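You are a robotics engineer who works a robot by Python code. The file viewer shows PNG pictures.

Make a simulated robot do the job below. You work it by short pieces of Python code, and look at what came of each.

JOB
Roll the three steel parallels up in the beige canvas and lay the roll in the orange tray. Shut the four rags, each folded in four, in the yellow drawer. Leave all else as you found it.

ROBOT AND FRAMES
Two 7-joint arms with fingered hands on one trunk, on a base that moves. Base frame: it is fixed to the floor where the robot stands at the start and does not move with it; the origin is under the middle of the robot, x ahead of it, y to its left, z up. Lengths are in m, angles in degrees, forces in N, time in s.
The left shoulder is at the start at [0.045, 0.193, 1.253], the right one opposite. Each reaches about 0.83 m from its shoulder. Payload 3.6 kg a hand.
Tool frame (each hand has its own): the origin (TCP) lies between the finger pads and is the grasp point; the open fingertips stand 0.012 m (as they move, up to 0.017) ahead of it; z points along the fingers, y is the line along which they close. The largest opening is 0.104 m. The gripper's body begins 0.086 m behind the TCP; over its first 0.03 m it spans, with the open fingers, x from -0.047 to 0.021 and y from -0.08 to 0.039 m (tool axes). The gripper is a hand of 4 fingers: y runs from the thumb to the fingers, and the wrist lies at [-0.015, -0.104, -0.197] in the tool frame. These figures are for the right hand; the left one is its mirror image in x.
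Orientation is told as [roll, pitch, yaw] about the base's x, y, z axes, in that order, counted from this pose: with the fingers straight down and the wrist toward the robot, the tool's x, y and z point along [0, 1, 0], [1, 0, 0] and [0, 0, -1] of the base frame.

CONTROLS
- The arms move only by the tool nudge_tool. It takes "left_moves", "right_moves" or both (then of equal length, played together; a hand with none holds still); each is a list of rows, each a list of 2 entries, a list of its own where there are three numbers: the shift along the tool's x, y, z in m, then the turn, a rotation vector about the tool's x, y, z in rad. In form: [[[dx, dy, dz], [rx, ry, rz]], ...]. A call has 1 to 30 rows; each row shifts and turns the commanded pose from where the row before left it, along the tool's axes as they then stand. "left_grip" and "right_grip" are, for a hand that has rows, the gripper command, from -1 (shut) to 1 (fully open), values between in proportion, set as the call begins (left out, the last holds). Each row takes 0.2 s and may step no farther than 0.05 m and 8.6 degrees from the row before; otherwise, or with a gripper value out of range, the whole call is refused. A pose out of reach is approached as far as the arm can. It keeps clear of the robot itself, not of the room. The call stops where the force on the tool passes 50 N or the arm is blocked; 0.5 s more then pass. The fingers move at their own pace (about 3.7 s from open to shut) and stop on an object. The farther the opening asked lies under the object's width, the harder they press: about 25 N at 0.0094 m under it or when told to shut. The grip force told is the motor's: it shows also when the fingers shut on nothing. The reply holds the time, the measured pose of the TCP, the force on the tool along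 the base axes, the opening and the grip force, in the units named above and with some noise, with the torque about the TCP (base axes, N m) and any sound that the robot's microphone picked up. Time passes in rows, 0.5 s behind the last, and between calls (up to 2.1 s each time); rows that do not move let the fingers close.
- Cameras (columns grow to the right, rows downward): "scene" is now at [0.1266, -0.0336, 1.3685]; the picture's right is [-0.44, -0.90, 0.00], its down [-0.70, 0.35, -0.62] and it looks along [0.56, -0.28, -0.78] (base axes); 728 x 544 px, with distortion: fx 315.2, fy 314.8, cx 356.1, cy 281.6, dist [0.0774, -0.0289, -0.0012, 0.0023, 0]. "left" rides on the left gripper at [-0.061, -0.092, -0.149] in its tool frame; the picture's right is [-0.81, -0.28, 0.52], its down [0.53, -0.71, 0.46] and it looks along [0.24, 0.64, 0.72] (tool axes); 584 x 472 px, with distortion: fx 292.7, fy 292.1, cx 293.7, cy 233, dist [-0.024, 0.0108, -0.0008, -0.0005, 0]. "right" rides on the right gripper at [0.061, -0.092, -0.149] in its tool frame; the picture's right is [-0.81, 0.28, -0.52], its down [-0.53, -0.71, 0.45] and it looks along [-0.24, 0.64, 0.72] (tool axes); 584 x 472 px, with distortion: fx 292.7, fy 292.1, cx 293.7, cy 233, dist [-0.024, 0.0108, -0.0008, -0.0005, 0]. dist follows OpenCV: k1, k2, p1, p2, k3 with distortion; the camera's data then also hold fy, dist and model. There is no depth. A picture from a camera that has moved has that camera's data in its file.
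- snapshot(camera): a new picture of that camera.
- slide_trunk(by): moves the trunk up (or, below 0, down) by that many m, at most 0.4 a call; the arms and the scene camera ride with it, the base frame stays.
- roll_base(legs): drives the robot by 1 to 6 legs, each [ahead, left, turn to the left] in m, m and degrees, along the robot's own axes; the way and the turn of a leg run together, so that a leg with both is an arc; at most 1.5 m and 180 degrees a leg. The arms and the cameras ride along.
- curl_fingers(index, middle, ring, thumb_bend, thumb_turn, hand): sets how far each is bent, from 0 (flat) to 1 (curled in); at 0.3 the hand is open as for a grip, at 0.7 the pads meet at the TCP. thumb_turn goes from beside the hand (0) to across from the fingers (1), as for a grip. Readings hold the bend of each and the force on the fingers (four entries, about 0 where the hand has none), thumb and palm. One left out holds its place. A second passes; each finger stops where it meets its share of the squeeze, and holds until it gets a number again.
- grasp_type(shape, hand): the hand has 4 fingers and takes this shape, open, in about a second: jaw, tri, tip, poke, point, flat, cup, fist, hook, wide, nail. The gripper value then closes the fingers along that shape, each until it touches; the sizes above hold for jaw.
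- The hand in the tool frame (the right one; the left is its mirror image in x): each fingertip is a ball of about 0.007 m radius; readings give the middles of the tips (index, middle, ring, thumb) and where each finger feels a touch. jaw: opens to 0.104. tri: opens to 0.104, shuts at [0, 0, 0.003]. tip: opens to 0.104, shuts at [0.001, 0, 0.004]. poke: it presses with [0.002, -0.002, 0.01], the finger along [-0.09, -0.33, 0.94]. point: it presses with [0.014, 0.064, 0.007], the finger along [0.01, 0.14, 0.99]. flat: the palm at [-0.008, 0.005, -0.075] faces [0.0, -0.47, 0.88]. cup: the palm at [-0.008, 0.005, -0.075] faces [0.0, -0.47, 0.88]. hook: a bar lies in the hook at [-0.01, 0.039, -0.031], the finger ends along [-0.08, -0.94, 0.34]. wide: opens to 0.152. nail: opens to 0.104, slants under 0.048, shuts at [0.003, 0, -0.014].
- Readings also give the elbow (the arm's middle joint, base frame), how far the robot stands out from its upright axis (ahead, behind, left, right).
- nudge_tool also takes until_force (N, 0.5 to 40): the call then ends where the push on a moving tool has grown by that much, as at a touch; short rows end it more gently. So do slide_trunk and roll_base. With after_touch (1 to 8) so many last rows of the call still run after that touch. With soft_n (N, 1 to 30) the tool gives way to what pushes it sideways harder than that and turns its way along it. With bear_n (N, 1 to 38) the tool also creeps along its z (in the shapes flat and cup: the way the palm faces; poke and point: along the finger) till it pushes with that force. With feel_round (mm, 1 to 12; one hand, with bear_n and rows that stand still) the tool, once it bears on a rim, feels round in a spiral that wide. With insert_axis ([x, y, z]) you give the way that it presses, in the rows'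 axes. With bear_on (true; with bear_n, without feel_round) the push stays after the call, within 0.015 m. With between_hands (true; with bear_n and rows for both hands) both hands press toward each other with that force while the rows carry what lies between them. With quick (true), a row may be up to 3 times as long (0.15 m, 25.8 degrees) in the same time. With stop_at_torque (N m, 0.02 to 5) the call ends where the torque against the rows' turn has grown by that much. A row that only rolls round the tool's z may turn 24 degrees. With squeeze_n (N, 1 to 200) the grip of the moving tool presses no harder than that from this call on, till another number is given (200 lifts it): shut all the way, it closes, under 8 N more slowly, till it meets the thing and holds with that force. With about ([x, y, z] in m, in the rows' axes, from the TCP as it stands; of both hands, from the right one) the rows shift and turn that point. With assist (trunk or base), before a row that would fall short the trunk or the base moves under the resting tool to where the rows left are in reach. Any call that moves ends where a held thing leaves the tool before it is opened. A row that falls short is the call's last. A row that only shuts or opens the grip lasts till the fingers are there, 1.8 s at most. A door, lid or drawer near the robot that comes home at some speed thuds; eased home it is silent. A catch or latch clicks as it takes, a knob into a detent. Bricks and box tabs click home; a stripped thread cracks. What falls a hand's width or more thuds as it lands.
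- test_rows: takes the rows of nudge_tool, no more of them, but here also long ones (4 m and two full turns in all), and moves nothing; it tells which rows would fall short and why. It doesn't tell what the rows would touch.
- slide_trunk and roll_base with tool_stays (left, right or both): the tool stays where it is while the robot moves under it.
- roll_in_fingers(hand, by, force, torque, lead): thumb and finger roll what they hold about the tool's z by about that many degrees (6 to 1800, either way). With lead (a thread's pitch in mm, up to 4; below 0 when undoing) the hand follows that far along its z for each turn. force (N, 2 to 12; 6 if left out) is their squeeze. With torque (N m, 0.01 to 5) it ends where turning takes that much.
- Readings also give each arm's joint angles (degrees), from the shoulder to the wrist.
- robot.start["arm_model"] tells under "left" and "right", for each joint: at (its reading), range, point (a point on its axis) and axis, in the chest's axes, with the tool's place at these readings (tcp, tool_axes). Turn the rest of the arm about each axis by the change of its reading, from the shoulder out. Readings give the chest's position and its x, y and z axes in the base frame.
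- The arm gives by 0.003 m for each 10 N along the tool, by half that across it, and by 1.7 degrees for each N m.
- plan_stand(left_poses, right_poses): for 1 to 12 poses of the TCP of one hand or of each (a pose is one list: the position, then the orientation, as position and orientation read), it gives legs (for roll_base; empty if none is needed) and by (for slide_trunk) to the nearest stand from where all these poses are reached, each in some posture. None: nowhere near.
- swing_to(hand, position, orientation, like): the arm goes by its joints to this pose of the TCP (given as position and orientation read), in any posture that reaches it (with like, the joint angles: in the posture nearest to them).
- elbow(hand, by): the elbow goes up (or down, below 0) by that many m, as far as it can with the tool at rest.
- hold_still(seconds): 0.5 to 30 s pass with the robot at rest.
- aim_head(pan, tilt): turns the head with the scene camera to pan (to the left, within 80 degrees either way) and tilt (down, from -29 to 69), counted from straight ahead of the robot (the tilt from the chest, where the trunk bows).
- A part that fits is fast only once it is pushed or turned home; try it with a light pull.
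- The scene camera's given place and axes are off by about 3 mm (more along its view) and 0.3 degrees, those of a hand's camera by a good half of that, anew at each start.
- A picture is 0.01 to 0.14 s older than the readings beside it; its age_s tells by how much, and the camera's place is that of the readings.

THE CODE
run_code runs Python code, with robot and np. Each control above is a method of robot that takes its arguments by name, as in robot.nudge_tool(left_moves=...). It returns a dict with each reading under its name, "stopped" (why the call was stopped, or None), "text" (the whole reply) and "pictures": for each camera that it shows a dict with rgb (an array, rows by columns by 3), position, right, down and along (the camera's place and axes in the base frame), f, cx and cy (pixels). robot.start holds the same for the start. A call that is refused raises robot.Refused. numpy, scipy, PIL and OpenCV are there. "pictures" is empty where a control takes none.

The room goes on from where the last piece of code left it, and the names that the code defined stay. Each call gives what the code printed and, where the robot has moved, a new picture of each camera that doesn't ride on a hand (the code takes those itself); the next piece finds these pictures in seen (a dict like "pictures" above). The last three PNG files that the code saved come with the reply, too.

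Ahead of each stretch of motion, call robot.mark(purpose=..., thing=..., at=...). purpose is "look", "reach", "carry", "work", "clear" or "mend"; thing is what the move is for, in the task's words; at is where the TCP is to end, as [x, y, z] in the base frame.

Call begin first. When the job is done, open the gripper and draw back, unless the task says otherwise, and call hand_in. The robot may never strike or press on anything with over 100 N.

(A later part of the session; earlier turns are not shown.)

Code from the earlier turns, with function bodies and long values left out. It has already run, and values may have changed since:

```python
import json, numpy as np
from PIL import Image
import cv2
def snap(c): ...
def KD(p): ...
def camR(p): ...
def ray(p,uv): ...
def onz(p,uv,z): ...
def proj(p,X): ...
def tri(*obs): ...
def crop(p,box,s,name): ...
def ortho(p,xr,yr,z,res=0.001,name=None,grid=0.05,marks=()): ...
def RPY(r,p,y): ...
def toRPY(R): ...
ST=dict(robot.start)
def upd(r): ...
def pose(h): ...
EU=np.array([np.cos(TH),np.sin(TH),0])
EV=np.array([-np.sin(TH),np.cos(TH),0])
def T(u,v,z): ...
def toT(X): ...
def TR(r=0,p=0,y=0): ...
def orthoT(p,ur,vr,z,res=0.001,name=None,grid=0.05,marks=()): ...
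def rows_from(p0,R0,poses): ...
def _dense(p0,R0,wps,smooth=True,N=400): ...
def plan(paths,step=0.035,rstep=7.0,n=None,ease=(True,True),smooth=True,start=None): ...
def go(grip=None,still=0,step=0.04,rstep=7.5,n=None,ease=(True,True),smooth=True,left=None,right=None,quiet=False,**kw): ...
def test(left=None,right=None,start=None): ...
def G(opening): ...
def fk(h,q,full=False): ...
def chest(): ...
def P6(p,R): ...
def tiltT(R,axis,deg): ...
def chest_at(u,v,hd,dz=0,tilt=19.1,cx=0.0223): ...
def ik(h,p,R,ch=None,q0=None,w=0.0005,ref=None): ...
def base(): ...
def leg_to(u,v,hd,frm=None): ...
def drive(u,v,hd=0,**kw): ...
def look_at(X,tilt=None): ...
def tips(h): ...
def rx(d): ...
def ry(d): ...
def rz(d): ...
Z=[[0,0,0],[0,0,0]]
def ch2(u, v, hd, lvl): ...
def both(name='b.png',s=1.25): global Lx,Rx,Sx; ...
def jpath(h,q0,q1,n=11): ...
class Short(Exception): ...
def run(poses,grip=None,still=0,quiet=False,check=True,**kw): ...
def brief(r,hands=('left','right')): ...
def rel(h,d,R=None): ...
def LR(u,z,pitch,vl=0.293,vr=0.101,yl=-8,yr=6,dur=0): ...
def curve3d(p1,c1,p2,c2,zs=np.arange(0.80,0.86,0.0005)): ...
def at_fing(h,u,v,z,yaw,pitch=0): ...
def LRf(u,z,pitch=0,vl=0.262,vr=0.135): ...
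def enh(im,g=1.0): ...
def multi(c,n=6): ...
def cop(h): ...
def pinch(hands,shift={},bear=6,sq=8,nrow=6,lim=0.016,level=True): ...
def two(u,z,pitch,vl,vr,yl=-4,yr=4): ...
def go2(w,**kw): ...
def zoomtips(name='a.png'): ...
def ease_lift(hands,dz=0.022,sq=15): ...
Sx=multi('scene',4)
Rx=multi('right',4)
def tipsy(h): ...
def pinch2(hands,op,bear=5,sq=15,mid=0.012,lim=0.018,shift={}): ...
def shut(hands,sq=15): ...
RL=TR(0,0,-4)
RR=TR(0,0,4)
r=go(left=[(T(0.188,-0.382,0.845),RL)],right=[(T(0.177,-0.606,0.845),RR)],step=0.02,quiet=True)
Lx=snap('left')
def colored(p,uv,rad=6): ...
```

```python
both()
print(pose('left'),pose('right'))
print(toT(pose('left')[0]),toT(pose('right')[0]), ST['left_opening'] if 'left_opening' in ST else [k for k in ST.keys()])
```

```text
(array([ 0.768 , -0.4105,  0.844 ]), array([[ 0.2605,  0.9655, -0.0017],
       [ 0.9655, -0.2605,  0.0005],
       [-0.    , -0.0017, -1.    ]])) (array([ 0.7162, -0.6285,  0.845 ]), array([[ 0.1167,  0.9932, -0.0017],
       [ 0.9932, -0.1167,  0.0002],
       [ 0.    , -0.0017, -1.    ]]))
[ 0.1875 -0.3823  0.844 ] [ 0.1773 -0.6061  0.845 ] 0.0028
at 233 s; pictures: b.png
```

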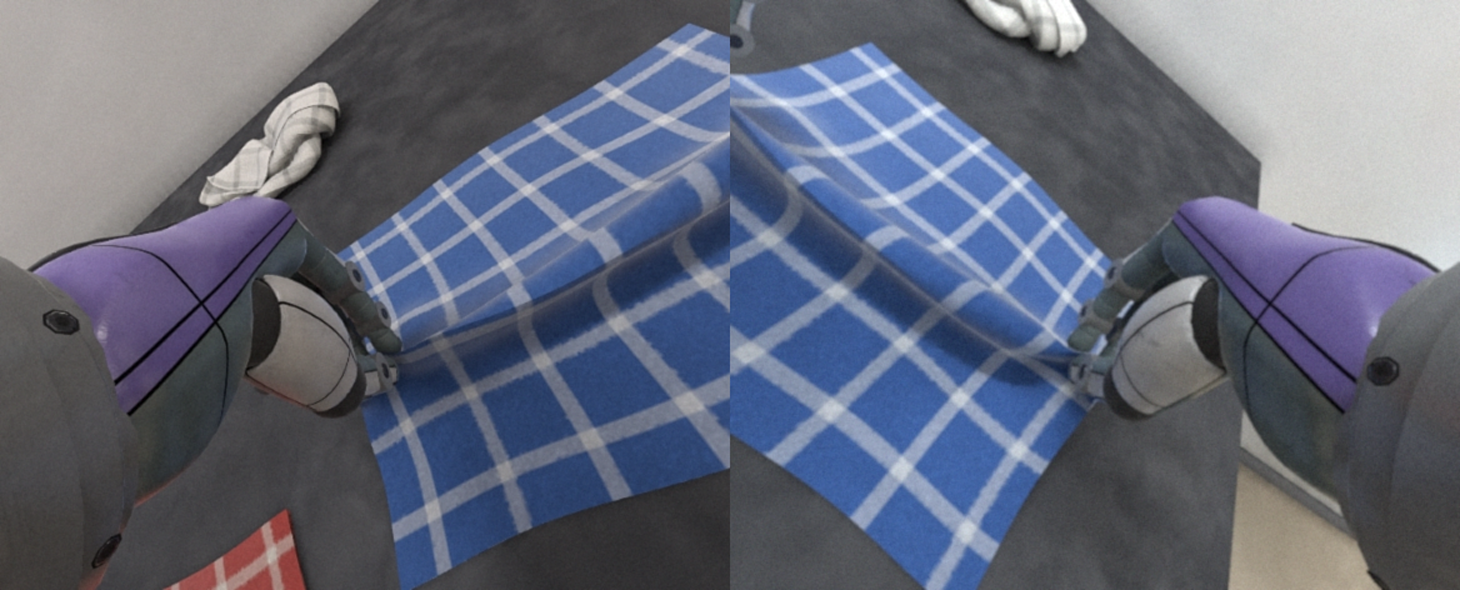

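```python
k=dict(vl=-0.382,vr=-0.606)
robot.mark(purpose='work',thing='blue rag',at=T(0.19,-0.494,0.965).round(3).tolist())
go2([two(0.19,0.965,0,**k)],step=0.02)
both()
Image.fromarray(cv2.resize(Sx['rgb'],None,fx=1.6,fy=1.6,interpolation=cv2.INTER_CUBIC)).save('s.png')
```

```text
t=235.0 stopped=None
 left: T[ 0.1901 -0.3821  0.9655] rpyT[ 0.   0.1 -3.9] F[-0.1, 0.3, -0.4] open 0.0028 gf 14.8 ff [0.0, 0.0, 0.1, 0.1, 0.0, 0.0] q[64, 24, -34, 113, 24, -99, 37]
 right: T[ 0.1896 -0.6061  0.9652] rpyT[0.  0.1 4. ] F[0.0, 0.1, -0.4] open 0.0057 gf 15.1 ff [0.0, 0.0, 0.0, 0.1, 0.0, 0.0] q[63, 26, -33, 114, 25, -99, 37]
at 235 s; pictures: scene, b.png, s.png
```

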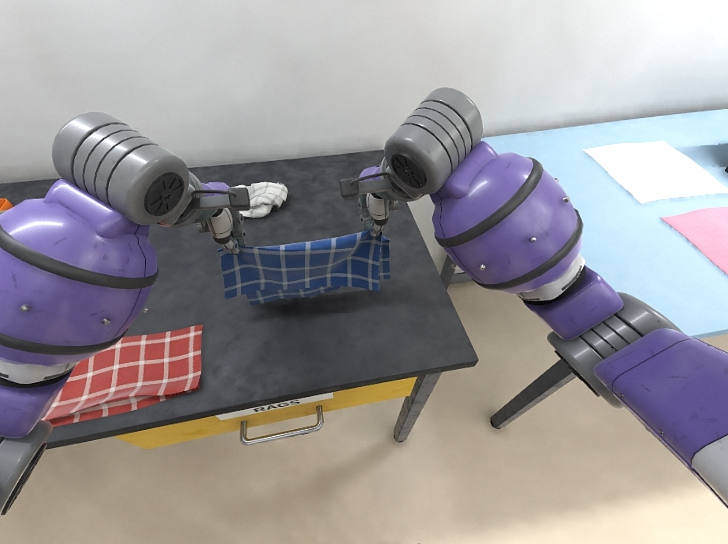

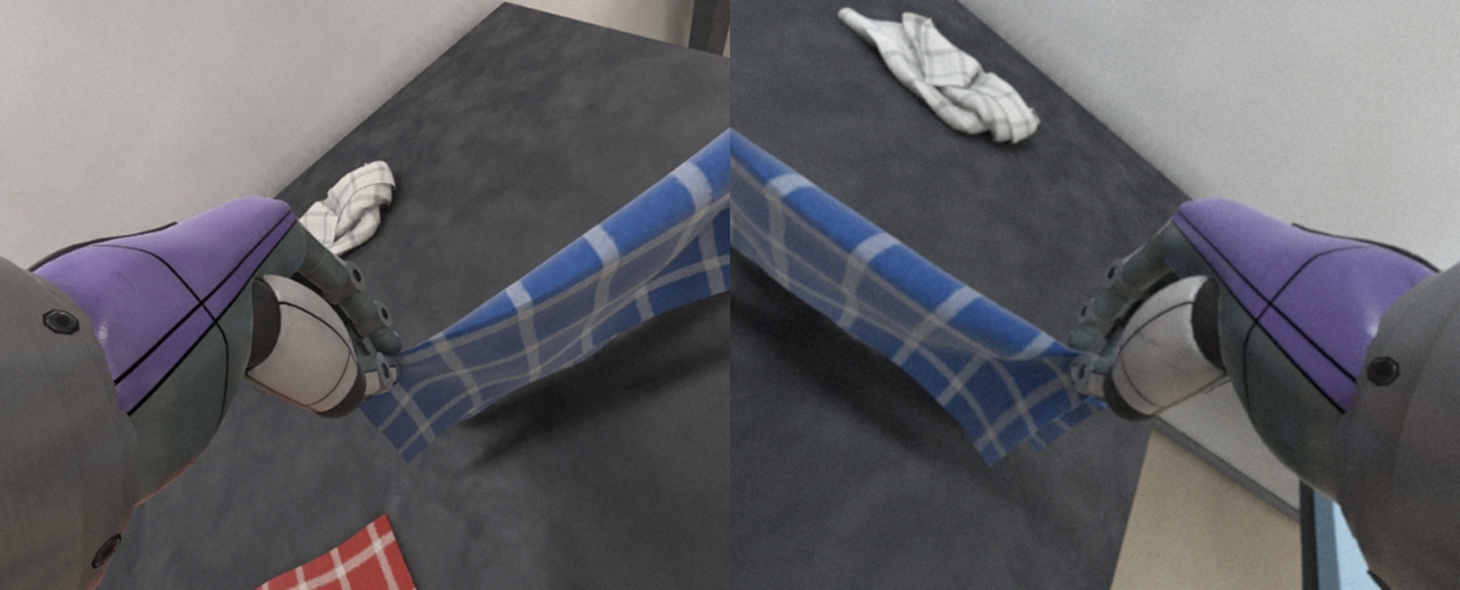

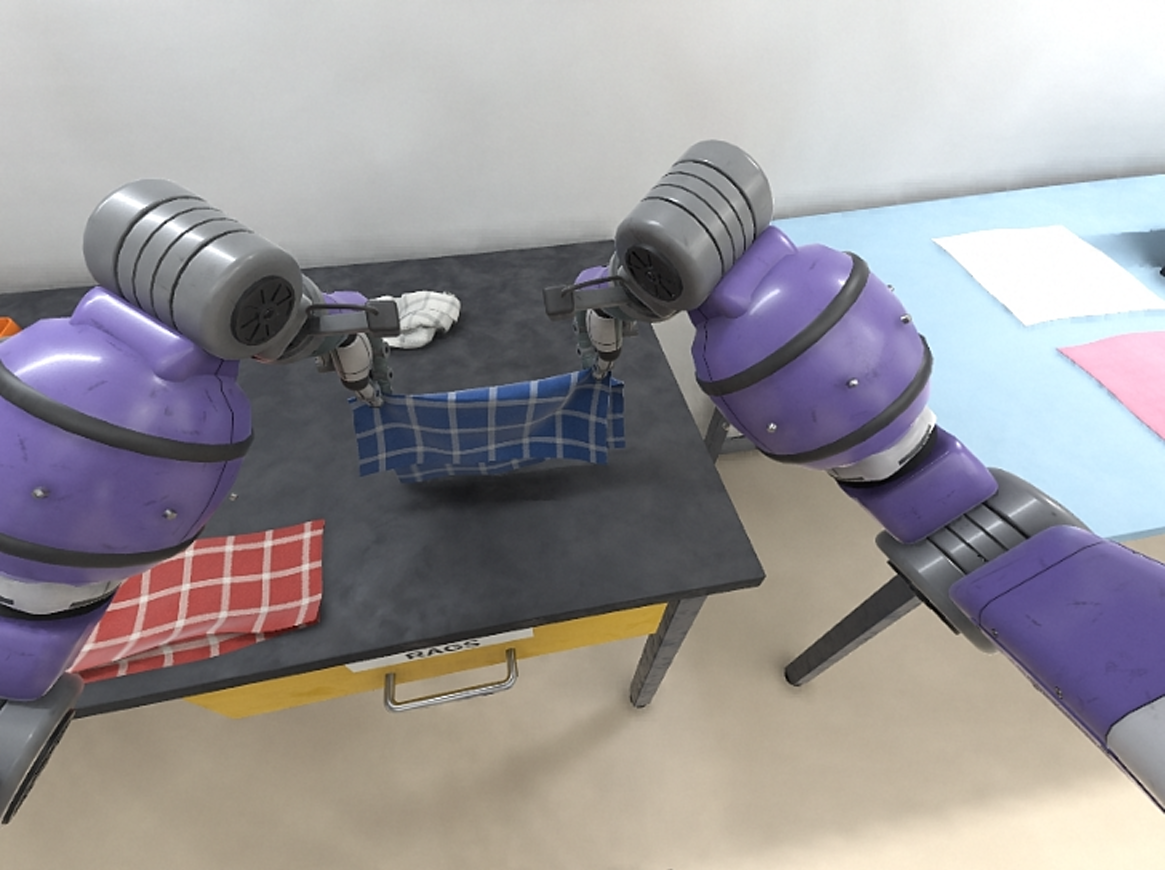

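```python
S=multi('scene',6)
crop(S,(205,215,405,325),7,'a.png')
Image.fromarray(np.hstack([crop(Lx,(270,240,450,400),4,None),crop(Rx,(140,240,320,400),4,None)])).save('b.png')
```

```text
at 237 s; pictures: a.png, b.png
```

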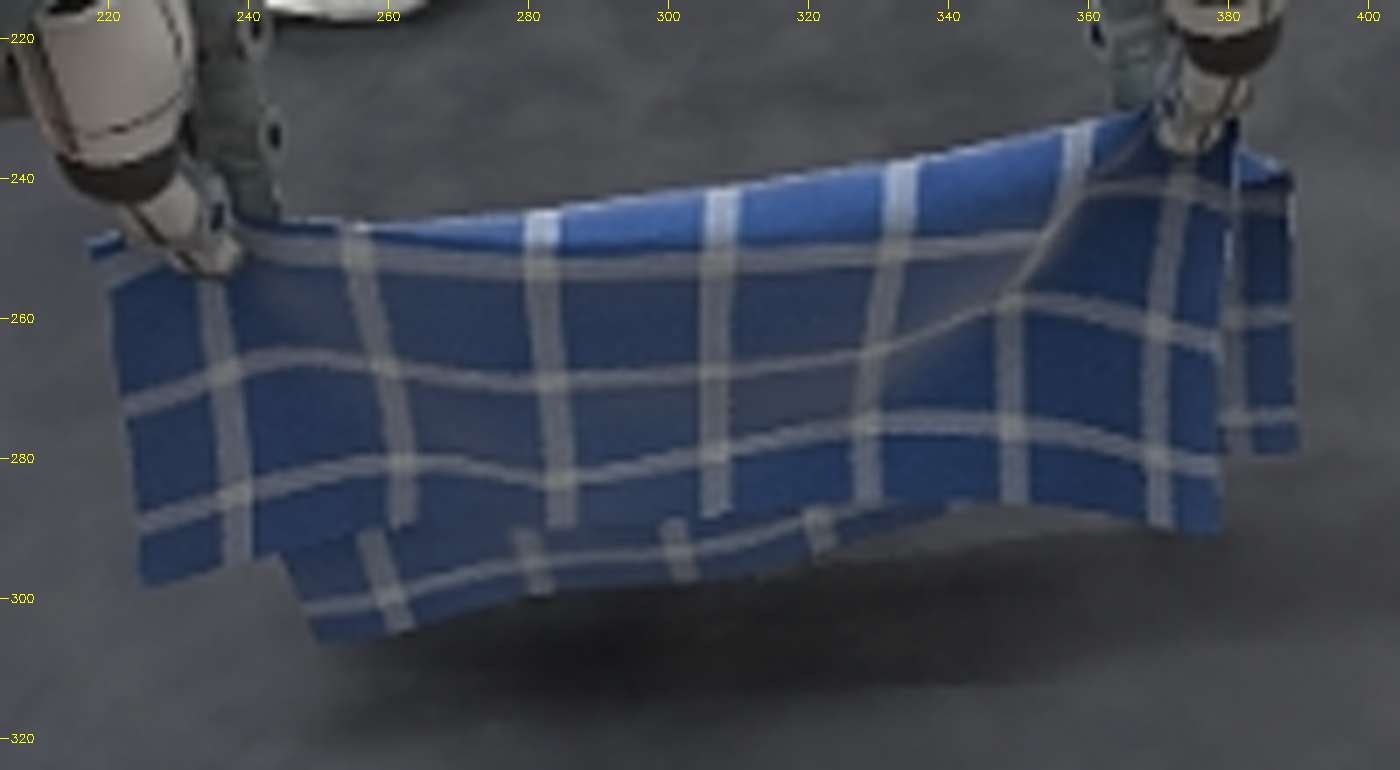

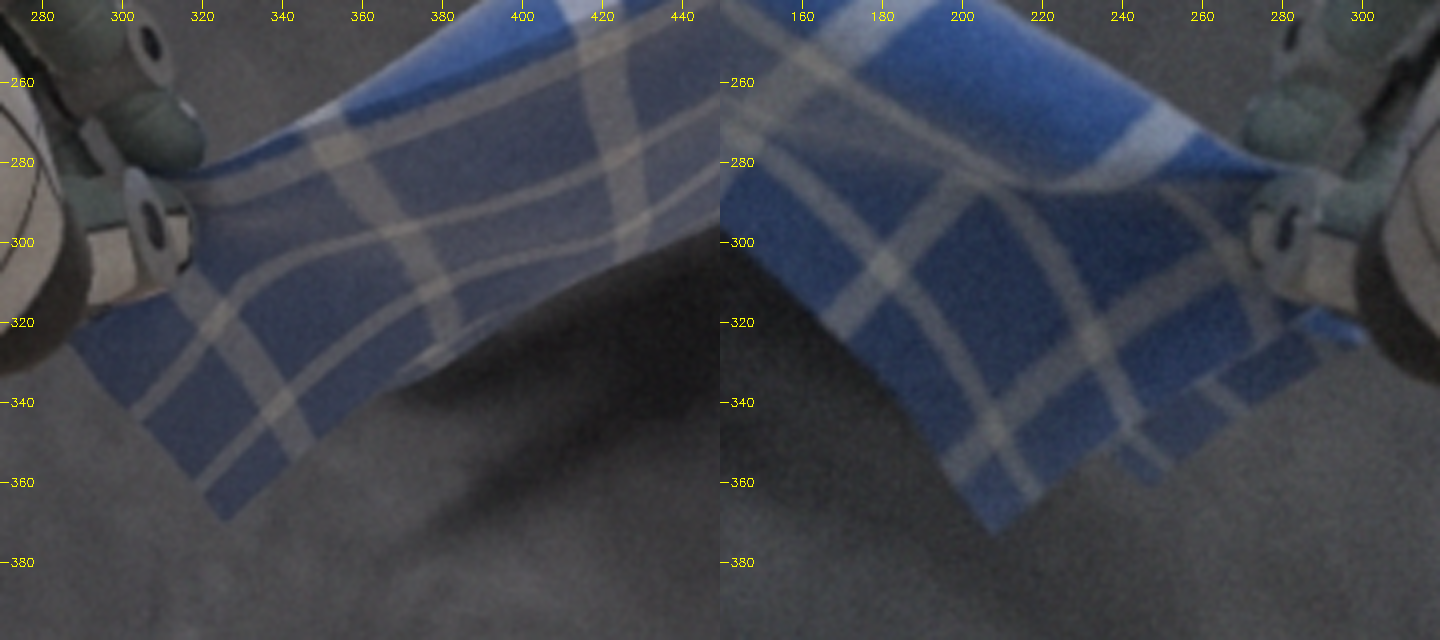

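```python
def twou(ul,ur,z,pitch,vl,vr,yl=-4,yr=4): return (T(ul,vl,z),TR(0,0,yl)@rx(pitch)),(T(ur,vr,z),TR(0,0,yr)@rx(pitch))
robot.mark(purpose='work',thing='blue rag',at=T(0.07,-0.494,0.823).round(3).tolist())
go2([twou(0.185,0.175,0.932,-8,**k),twou(0.135,0.115,0.866,-24,**k),twou(0.082,0.060,0.823,-38,**k)],step=0.022,rstep=5)
both()
S=multi('scene',4)
orthoT(S,(-0.05,0.35),(-0.75,-0.25),0.803,0.0005,'a.png')
```

```text
t=239.3 stopped=None
 left: T[ 0.0826 -0.3811  0.8216] rpyT[  0.2 -37.9  -4.3] F[-0.5, -0.2, -0.1] open 0.0028 gf 15.0 ff [0.1, 0.0, 0.0, 0.1, 0.0, 0.0] q[12, 33, -40, 121, -53, -46, 75]
 right: T[ 0.0601 -0.606   0.822 ] rpyT[ -0.2 -37.9   4.1] F[0.3, 0.7, 0.0] open 0.0057 gf 15.0 ff [0.1, 0.0, 0.0, 0.0, 0.0, 0.0] q[7, 34, -38, 124, -57, -45, 77]
at 239 s; pictures: scene, b.png, a.png
```

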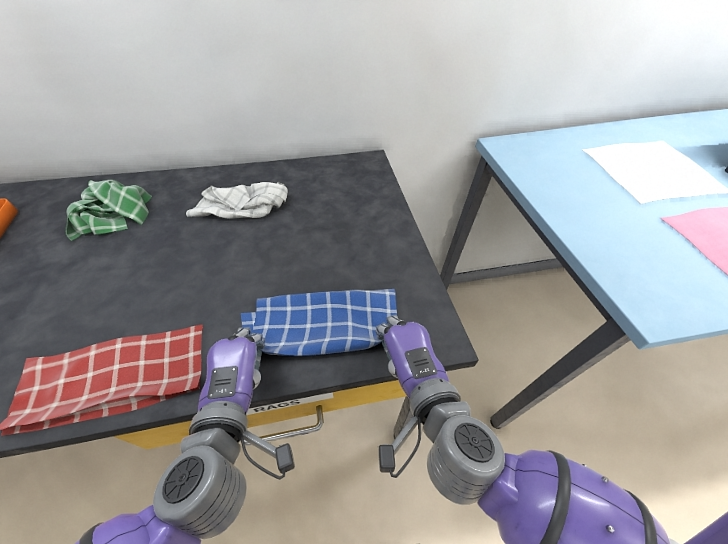

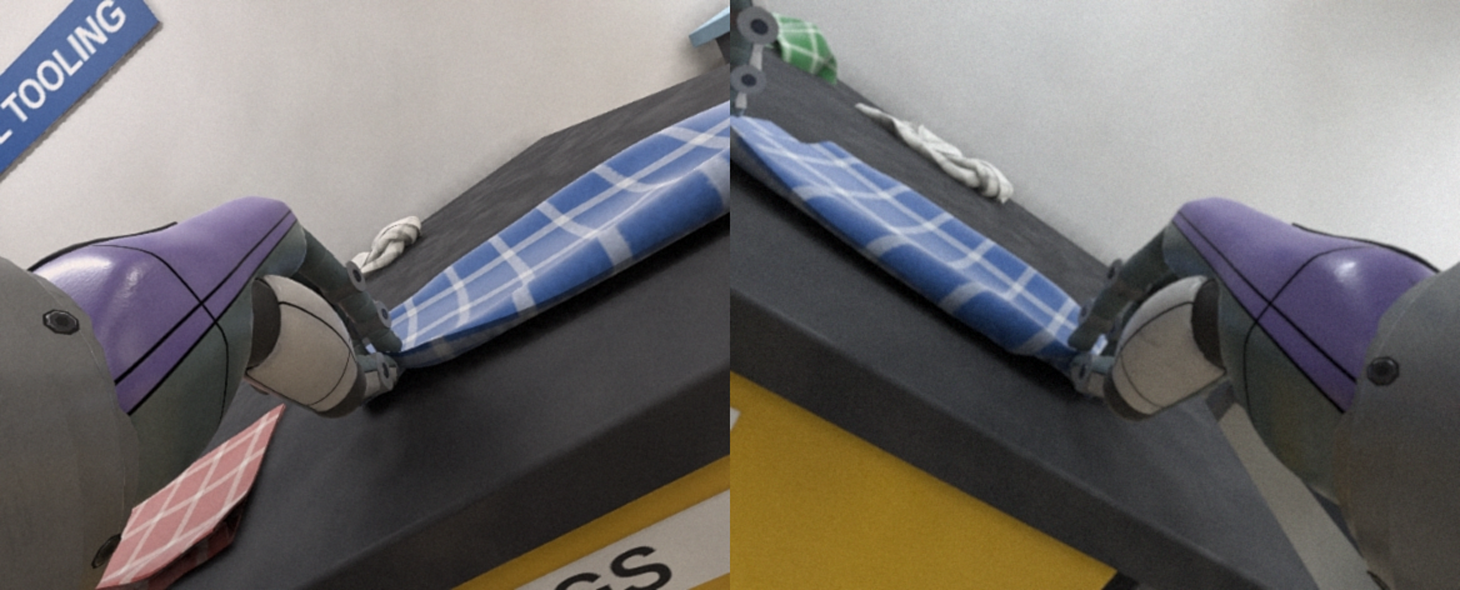

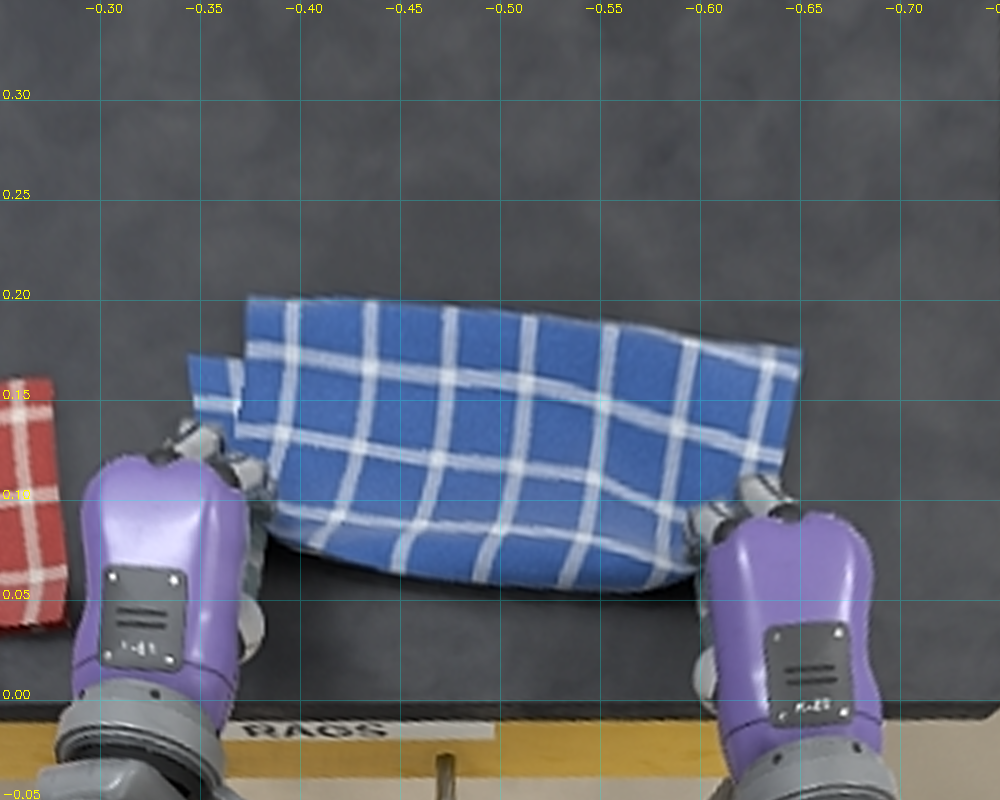

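```python
robot.mark(purpose='work',thing='blue rag',at=T(0.042,-0.494,0.823).round(3).tolist())
go2([twou(0.054,0.030,0.822,-40,**k)],step=0.015,rstep=5)
S=multi('scene',4)
orthoT(S,(-0.05,0.35),(-0.75,-0.25),0.803,0.0005,'a.png')
both()
```

```text
t=240.4 stopped=None
 left: T[ 0.0542 -0.3823  0.823 ] rpyT[ -0.1 -40.2  -4.1] F[-0.2, 0.3, -0.1] open 0.0028 gf 15.3 ff [0.0, 0.0, 0.1, 0.0, 0.1, 0.0] q[6, 33, -40, 123, -63, -45, 81]
 right: T[ 0.0304 -0.6058  0.8221] rpyT[  0.2 -40.4   3.9] F[0.3, 0.3, 0.0] open 0.0057 gf 15.3 ff [0.1, 0.1, 0.0, 0.1, 0.1, 0.1] q[1, 35, -39, 125, -68, -45, 85]
at 240 s; pictures: scene, a.png, b.png
```

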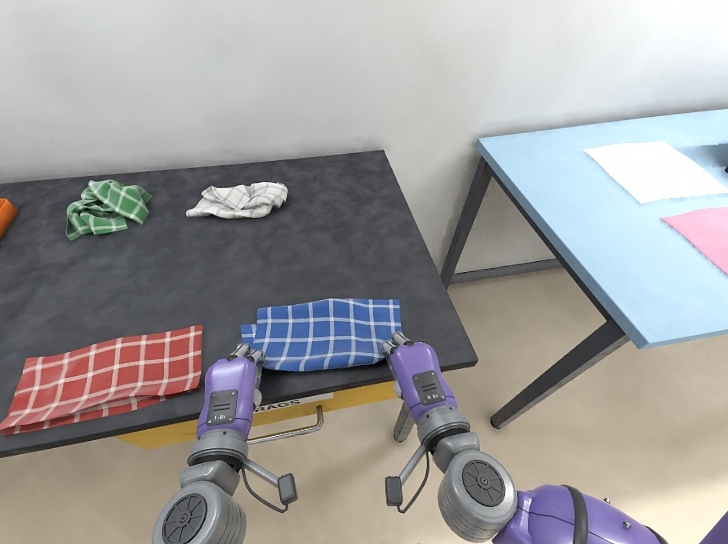

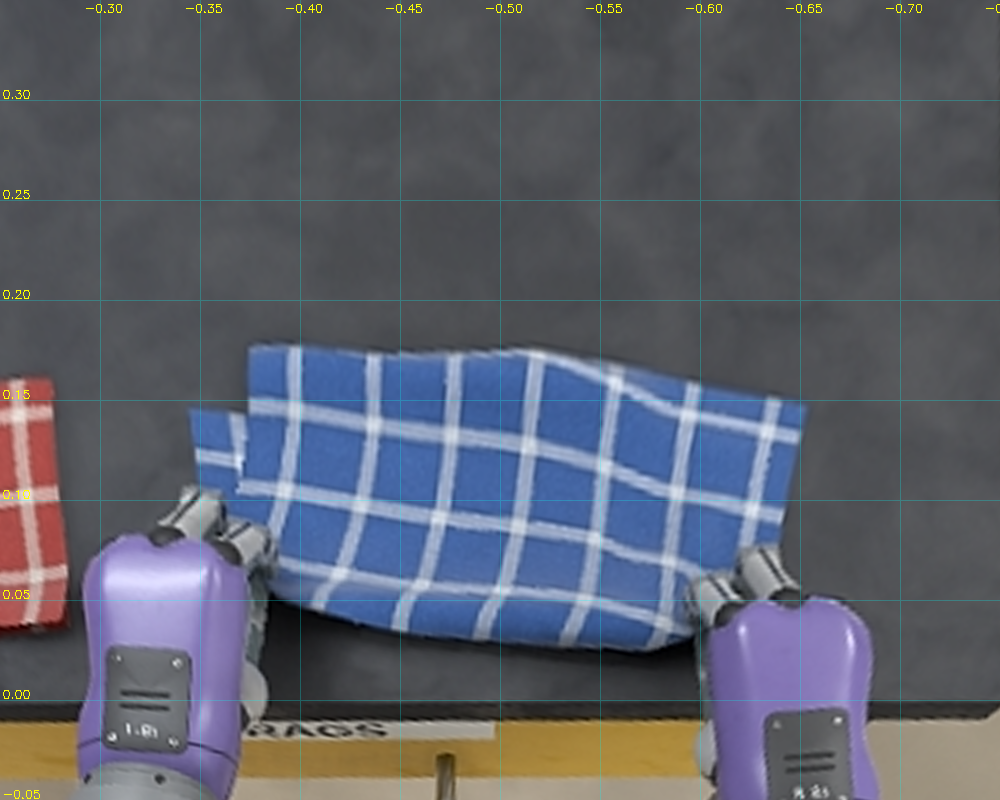

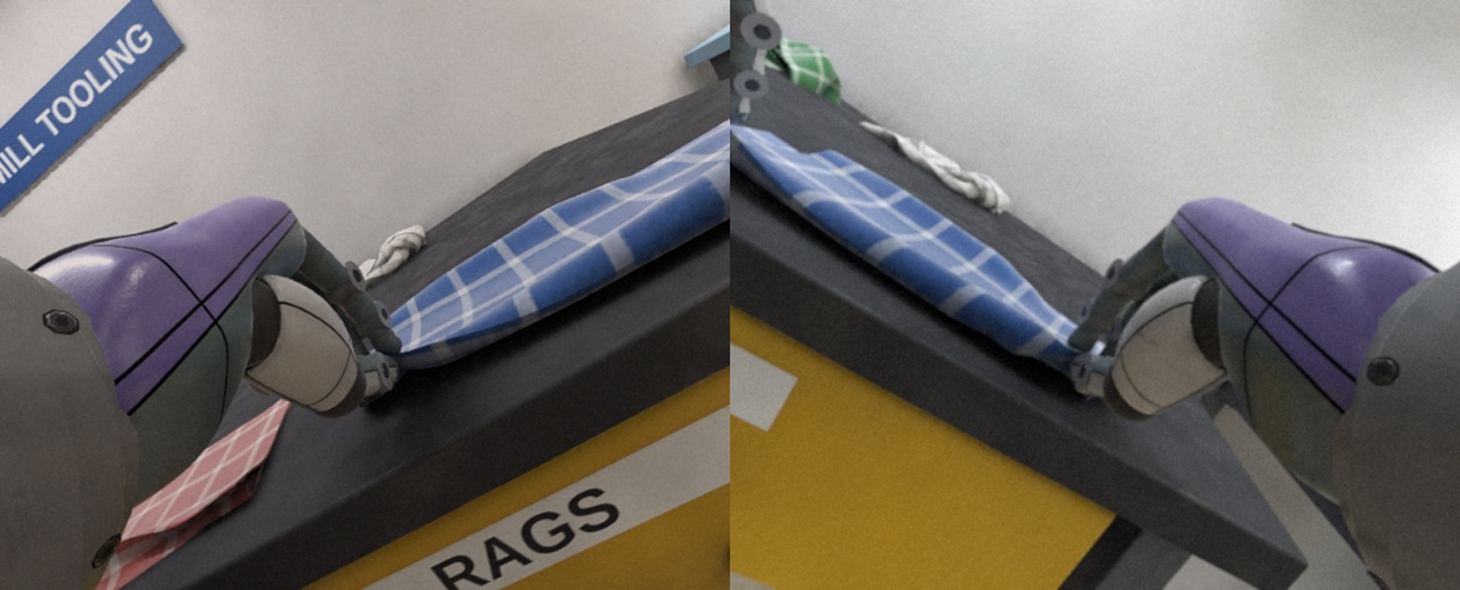

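```python
robot.mark(purpose='mend',thing='blue rag',at=T(0.125,-0.40,0.82).round(3).tolist())
RL=lambda p,y=-4: TR(0,0,y)@rx(p)
go(left=[(T(0.052,-0.382,0.828),RL(-40))],n=4,grip={'left':G(0.03)})
go(left=[(T(0.030,-0.382,0.838),RL(-36)),(T(0.055,-0.388,0.866),RL(-22)),(T(0.110,-0.40,0.852),RL(-15,8)),(T(0.128,-0.405,0.826),RL(-15,12))],step=0.02,rstep=6)
print([toT(t).round(4) for t in tips('left')] if not isinstance(tips('left'),dict) else tips('left'))
S=multi('scene',4)
orthoT(S,(-0.05,0.35),(-0.75,-0.25),0.803,0.0005,'a.png')
both()
```

```text
t=241.7 stopped=None
 left: T[ 0.0521 -0.3822  0.828 ] rpyT[ -0.1 -40.1  -4. ] F[-0.1, 0.4, -0.3] open 0.0295 gf 0.0 ff [0.0, 0.1, 0.1, 0.1, 0.0, 0.0] q[5, 33, -40, 124, -62, -45, 80]
t=244.1 stopped=None
 left: T[ 0.1276 -0.4047  0.8259] rpyT[  0.2 -14.8  12.1] F[-0.3, 0.5, -0.2] open 0.0294 gf 0.1 ff [0.0, 0.0, 0.1, 0.0, 0.0, 0.1] q[31, 16, -40, 117, -24, -81, 54]
[array([ 0.1513, -0.4085,  0.8281]), array([ 0.1476, -0.3913,  0.8278]), array([ 0.1023, -0.3848,  0.8772]), array([ 0.1072, -0.4091,  0.8174])]
at 244 s; pictures: scene, a.png, b.png
```

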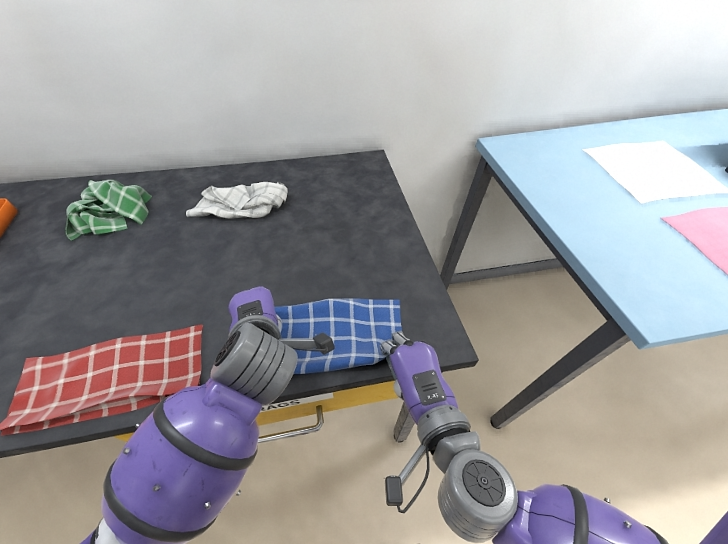

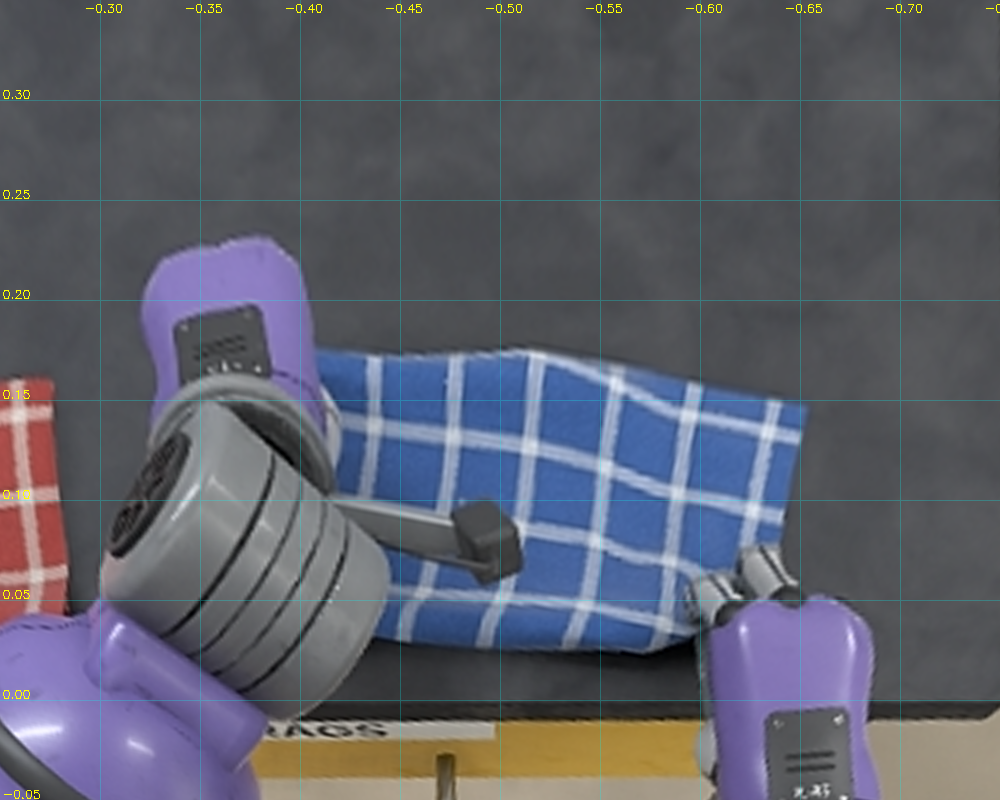

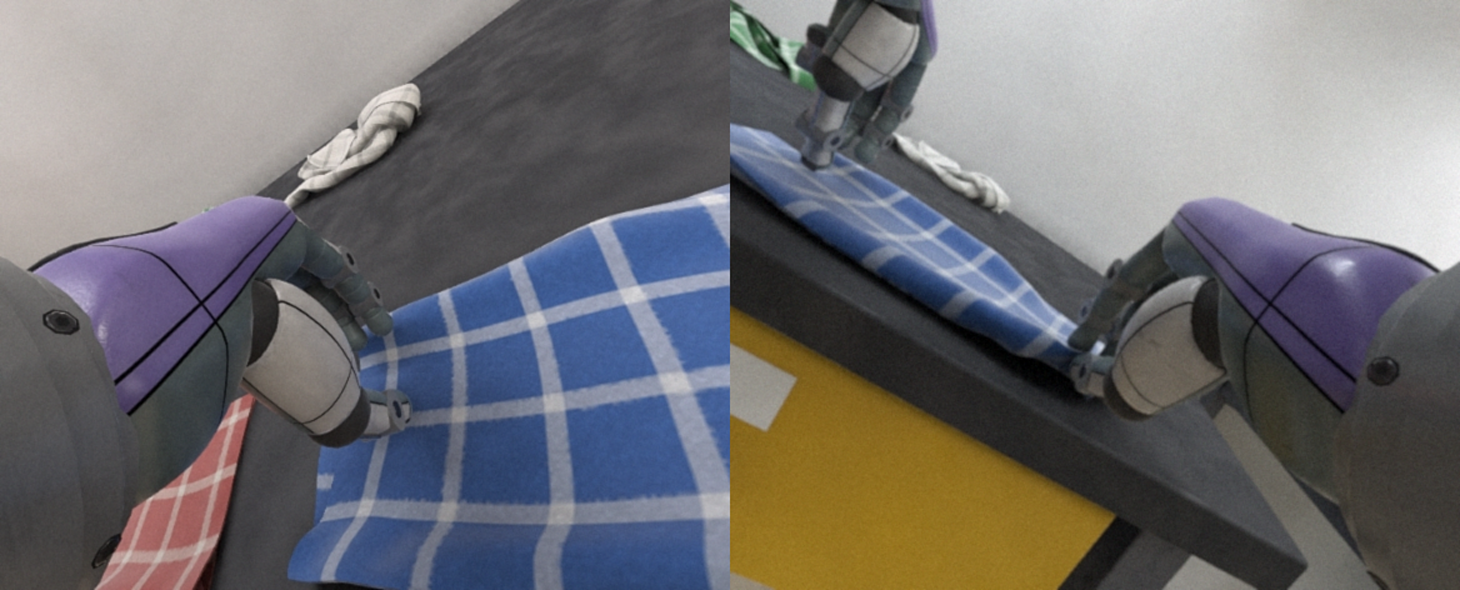

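```python
r=upd(robot.nudge_tool(left_moves=[Z]*3,bear_n=2.0)); brief(r)
L0=snap('left')
p,R=pose('left'); d=R.T@(-0.022*EU+0.008*EV)
r=upd(robot.nudge_tool(left_moves=[[(d/4).tolist(),[0,0,0]]]*4,bear_n=2.0)); brief(r)
L1=snap('left')
a=orthoT(L0,(0.0,0.22),(-0.55,-0.32),0.805,0.0004,None); b=orthoT(L1,(0.0,0.22),(-0.55,-0.32),0.805,0.0004,None)
Image.fromarray(np.hstack([np.array(a),np.array(b)])).save('a.png')
```

```text
t=245.0 stopped=None
 left: T[ 0.1283 -0.4046  0.8232] rpyT[  0.2 -14.8  12.1] F[-0.2, 0.2, -0.3] open 0.0294 gf 0.0 ff [0.0, 0.0, 0.0, 0.0, 0.1, 0.0] q[31, 16, -40, 116, -25, -80, 54]
 right: T[ 0.0306 -0.606   0.822 ] rpyT[  0.1 -40.4   3.9] F[0.1, 0.0, 0.0] open 0.0057 gf 15.2 ff [0.0, 0.0, 0.0, 0.0, 0.0, 0.0] q[1, 35, -39, 125, -68, -45, 85]
t=246.2 stopped=None
 left: T[ 0.1072 -0.3968  0.8204] rpyT[  0.1 -14.9  12.1] F[-0.1, 0.3, 0.0] open 0.0294 gf 0.1 ff [0.0, 0.0, 0.0, 0.0, 0.0, 0.0] q[27, 18, -40, 120, -26, -80, 55]
 right: T[ 0.0306 -0.606   0.822 ] rpyT[  0.1 -40.4   3.9] F[0.2, 0.0, 0.0] open 0.0057 gf 15.2 ff [0.0, 0.0, 0.0, 0.0, 0.0, 0.1] q[1, 35, -39, 125, -68, -45, 85]
at 246 s; pictures: scene, a.png
```

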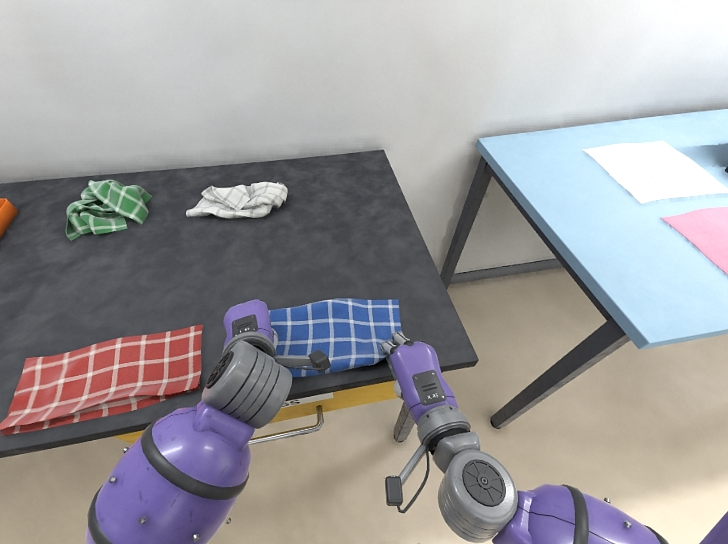

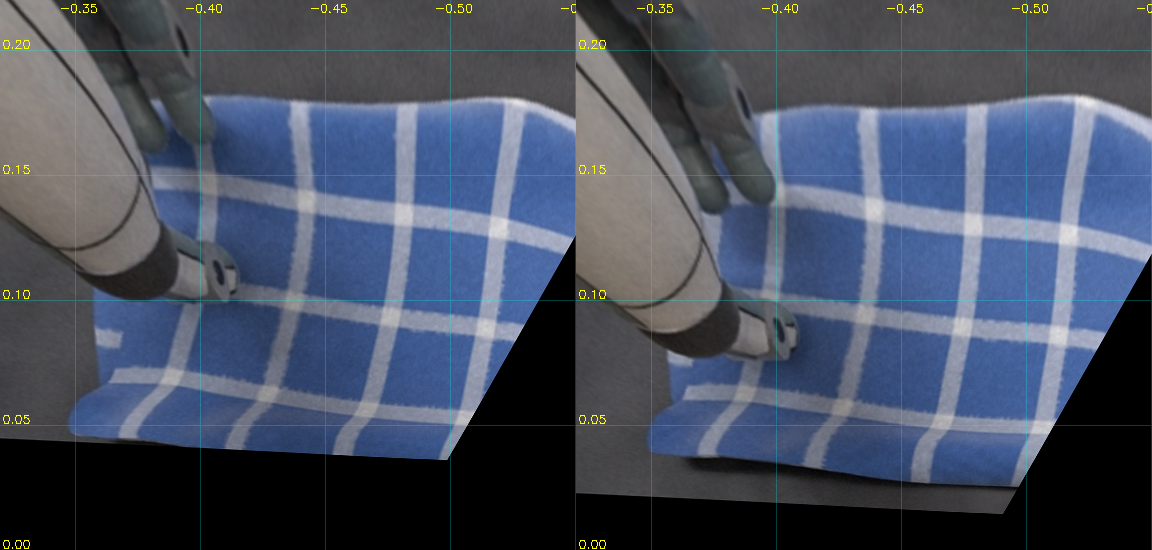

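```python
robot.mark(purpose='clear',thing='blue rag',at=T(0.17,-0.49,0.93).round(3).tolist())
RR=lambda p,y=4: TR(0,0,y)@rx(p)
go(left=[(T(0.112,-0.395,0.845),RL(-15,10))],right=[(T(0.028,-0.606,0.828),RR(-40))],n=4,grip={'right':G(0.03)})
go(left=[(T(0.13,-0.385,0.875),RL(-12,6)),(T(0.16,-0.365,0.905),RL(-10,0)),(T(0.20,-0.34,0.925),RL(-10,-4))],
   right=[(T(0.008,-0.606,0.838),RR(-36)),(T(0.04,-0.612,0.875),RR(-22)),(T(0.20,-0.64,0.925),RR(-10))],step=0.03,rstep=6)
S=multi('scene',4)
orthoT(S,(-0.05,0.35),(-0.75,0.05),0.803,0.0006,'a.png')
robot.mark(purpose='reach',thing='white rag',at=T(0.345,-0.30,0.925).round(3).tolist())
drive(-0.2,-0.30,0)
look_at(T(0.45,-0.28,0.81))
both()
```

```text
t=247.5 stopped=None
 left: T[ 0.1118 -0.3939  0.8447] rpyT[  0.2 -14.9   9.8] F[-0.1, 0.4, -0.2] open 0.0294 gf 0.2 ff [0.1, 0.0, 0.0, 0.1, 0.1, 0.0] q[29, 19, -38, 124, -22, -82, 51]
 right: T[ 0.0282 -0.6057  0.8278] rpyT[  0.3 -39.9   3.8] F[0.1, 0.0, 0.0] open 0.0284 gf 0.0 ff [0.0, 0.1, 0.0, 0.1, 0.1, 0.0] q[0, 35, -38, 127, -66, -45, 83]
t=250.2 stopped=None
 left: T[ 0.2003 -0.3403  0.9246] rpyT[  0.  -10.2  -3.9] F[-0.1, 0.4, -0.2] open 0.0294 gf 0.1 ff [0.0, 0.0, 0.1, 0.1, 0.0, 0.1] q[48, 27, -25, 117, 15, -82, 30]
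 right: T[ 0.1999 -0.6404  0.9252] rpyT[-0.2 -9.8  4.1] F[0.1, 0.1, 0.1] open 0.0284 gf 0.0 ff [0.1, 0.0, 0.0, 0.0, 0.1, 0.1] q[51, 32, -30, 117, 18, -81, 35]
t=252.6 stopped=None
 left: T[ 0.3449 -0.152   0.9249] rpyT[  0.  -10.2  -4.1] F[-0.3, 0.2, -0.3] open 0.0294 gf 0.1 ff [0.0, 0.0, 0.0, 0.0, 0.0, 0.0] q[48, 27, -25, 117, 15, -82, 30]
 right: T[ 0.3434 -0.4519  0.9254] rpyT[-0.2 -9.9  3.9] F[0.1, 0.1, 0.0] open 0.0284 gf 0.0 ff [0.0, 0.0, 0.0, 0.0, 0.0, 0.0] q[51, 32, -30, 117, 17, -81, 36]
base [-0.196 -0.298 -0.06 ] out [0.6, 0.26, 0.39, 0.42]
head [2.3, 45.3]
at 254 s; pictures: scene, a.png, b.png
```

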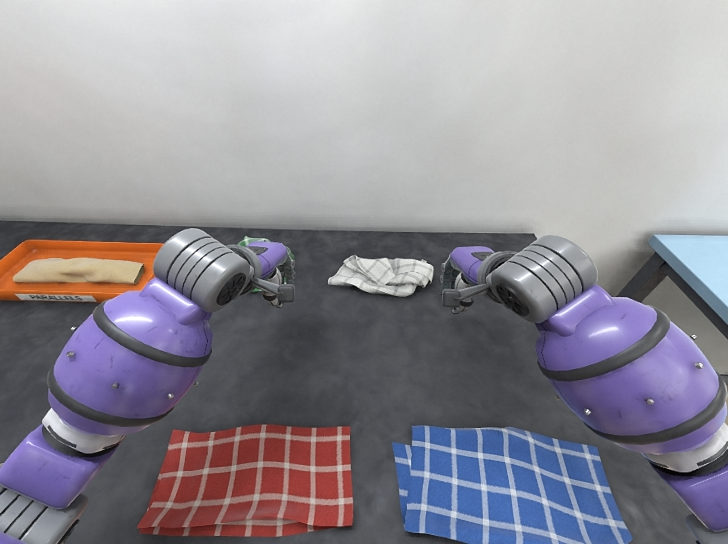

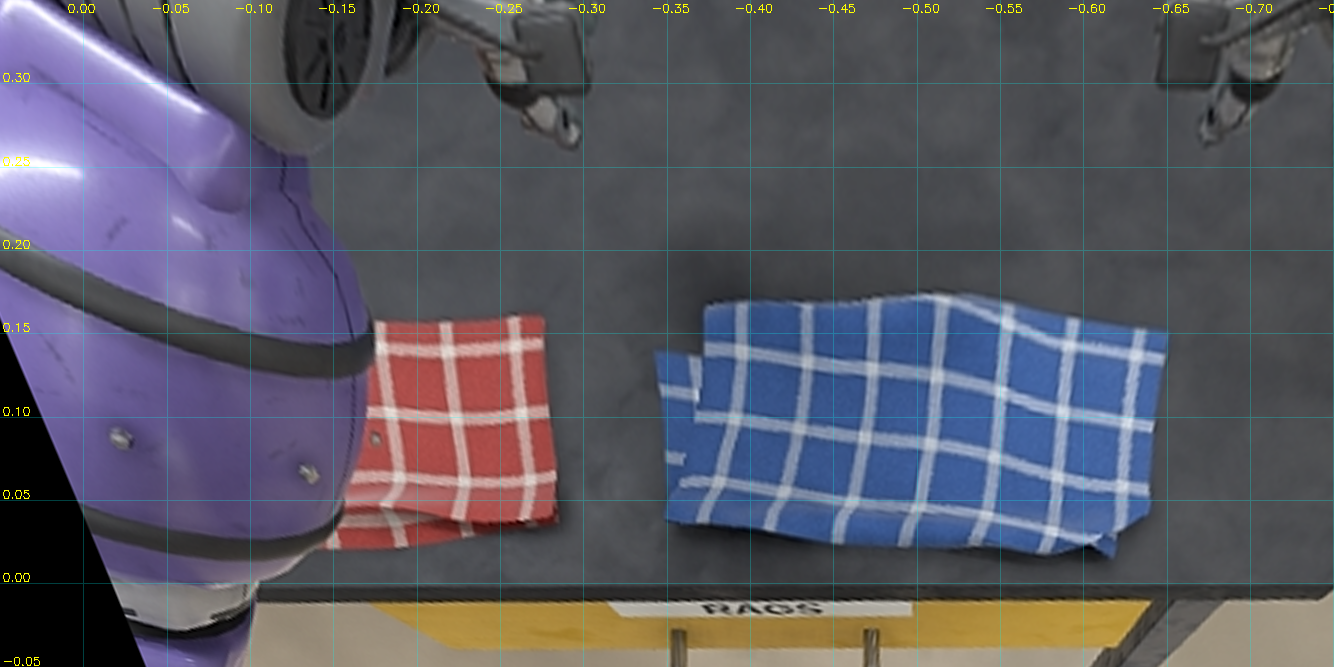

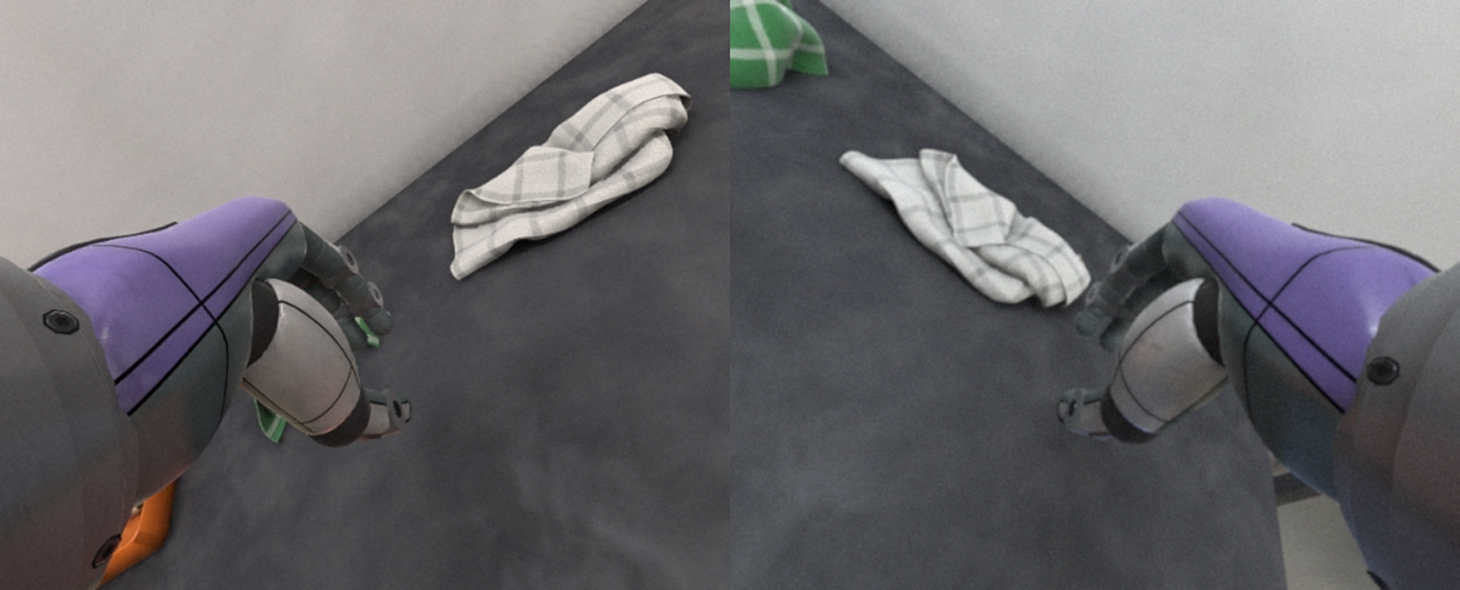

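```python
Lw=multi('left',8); Rw=multi('right',8); Sw=multi('scene',8)
crop(Lw,(345,45,565,235),6,'a.png'); crop(Rw,(75,105,300,260),6,'b.png'); crop(Sw,(320,245,445,305),11,'s.png')
```

```text
at 254 s; pictures: a.png, b.png, s.png
```

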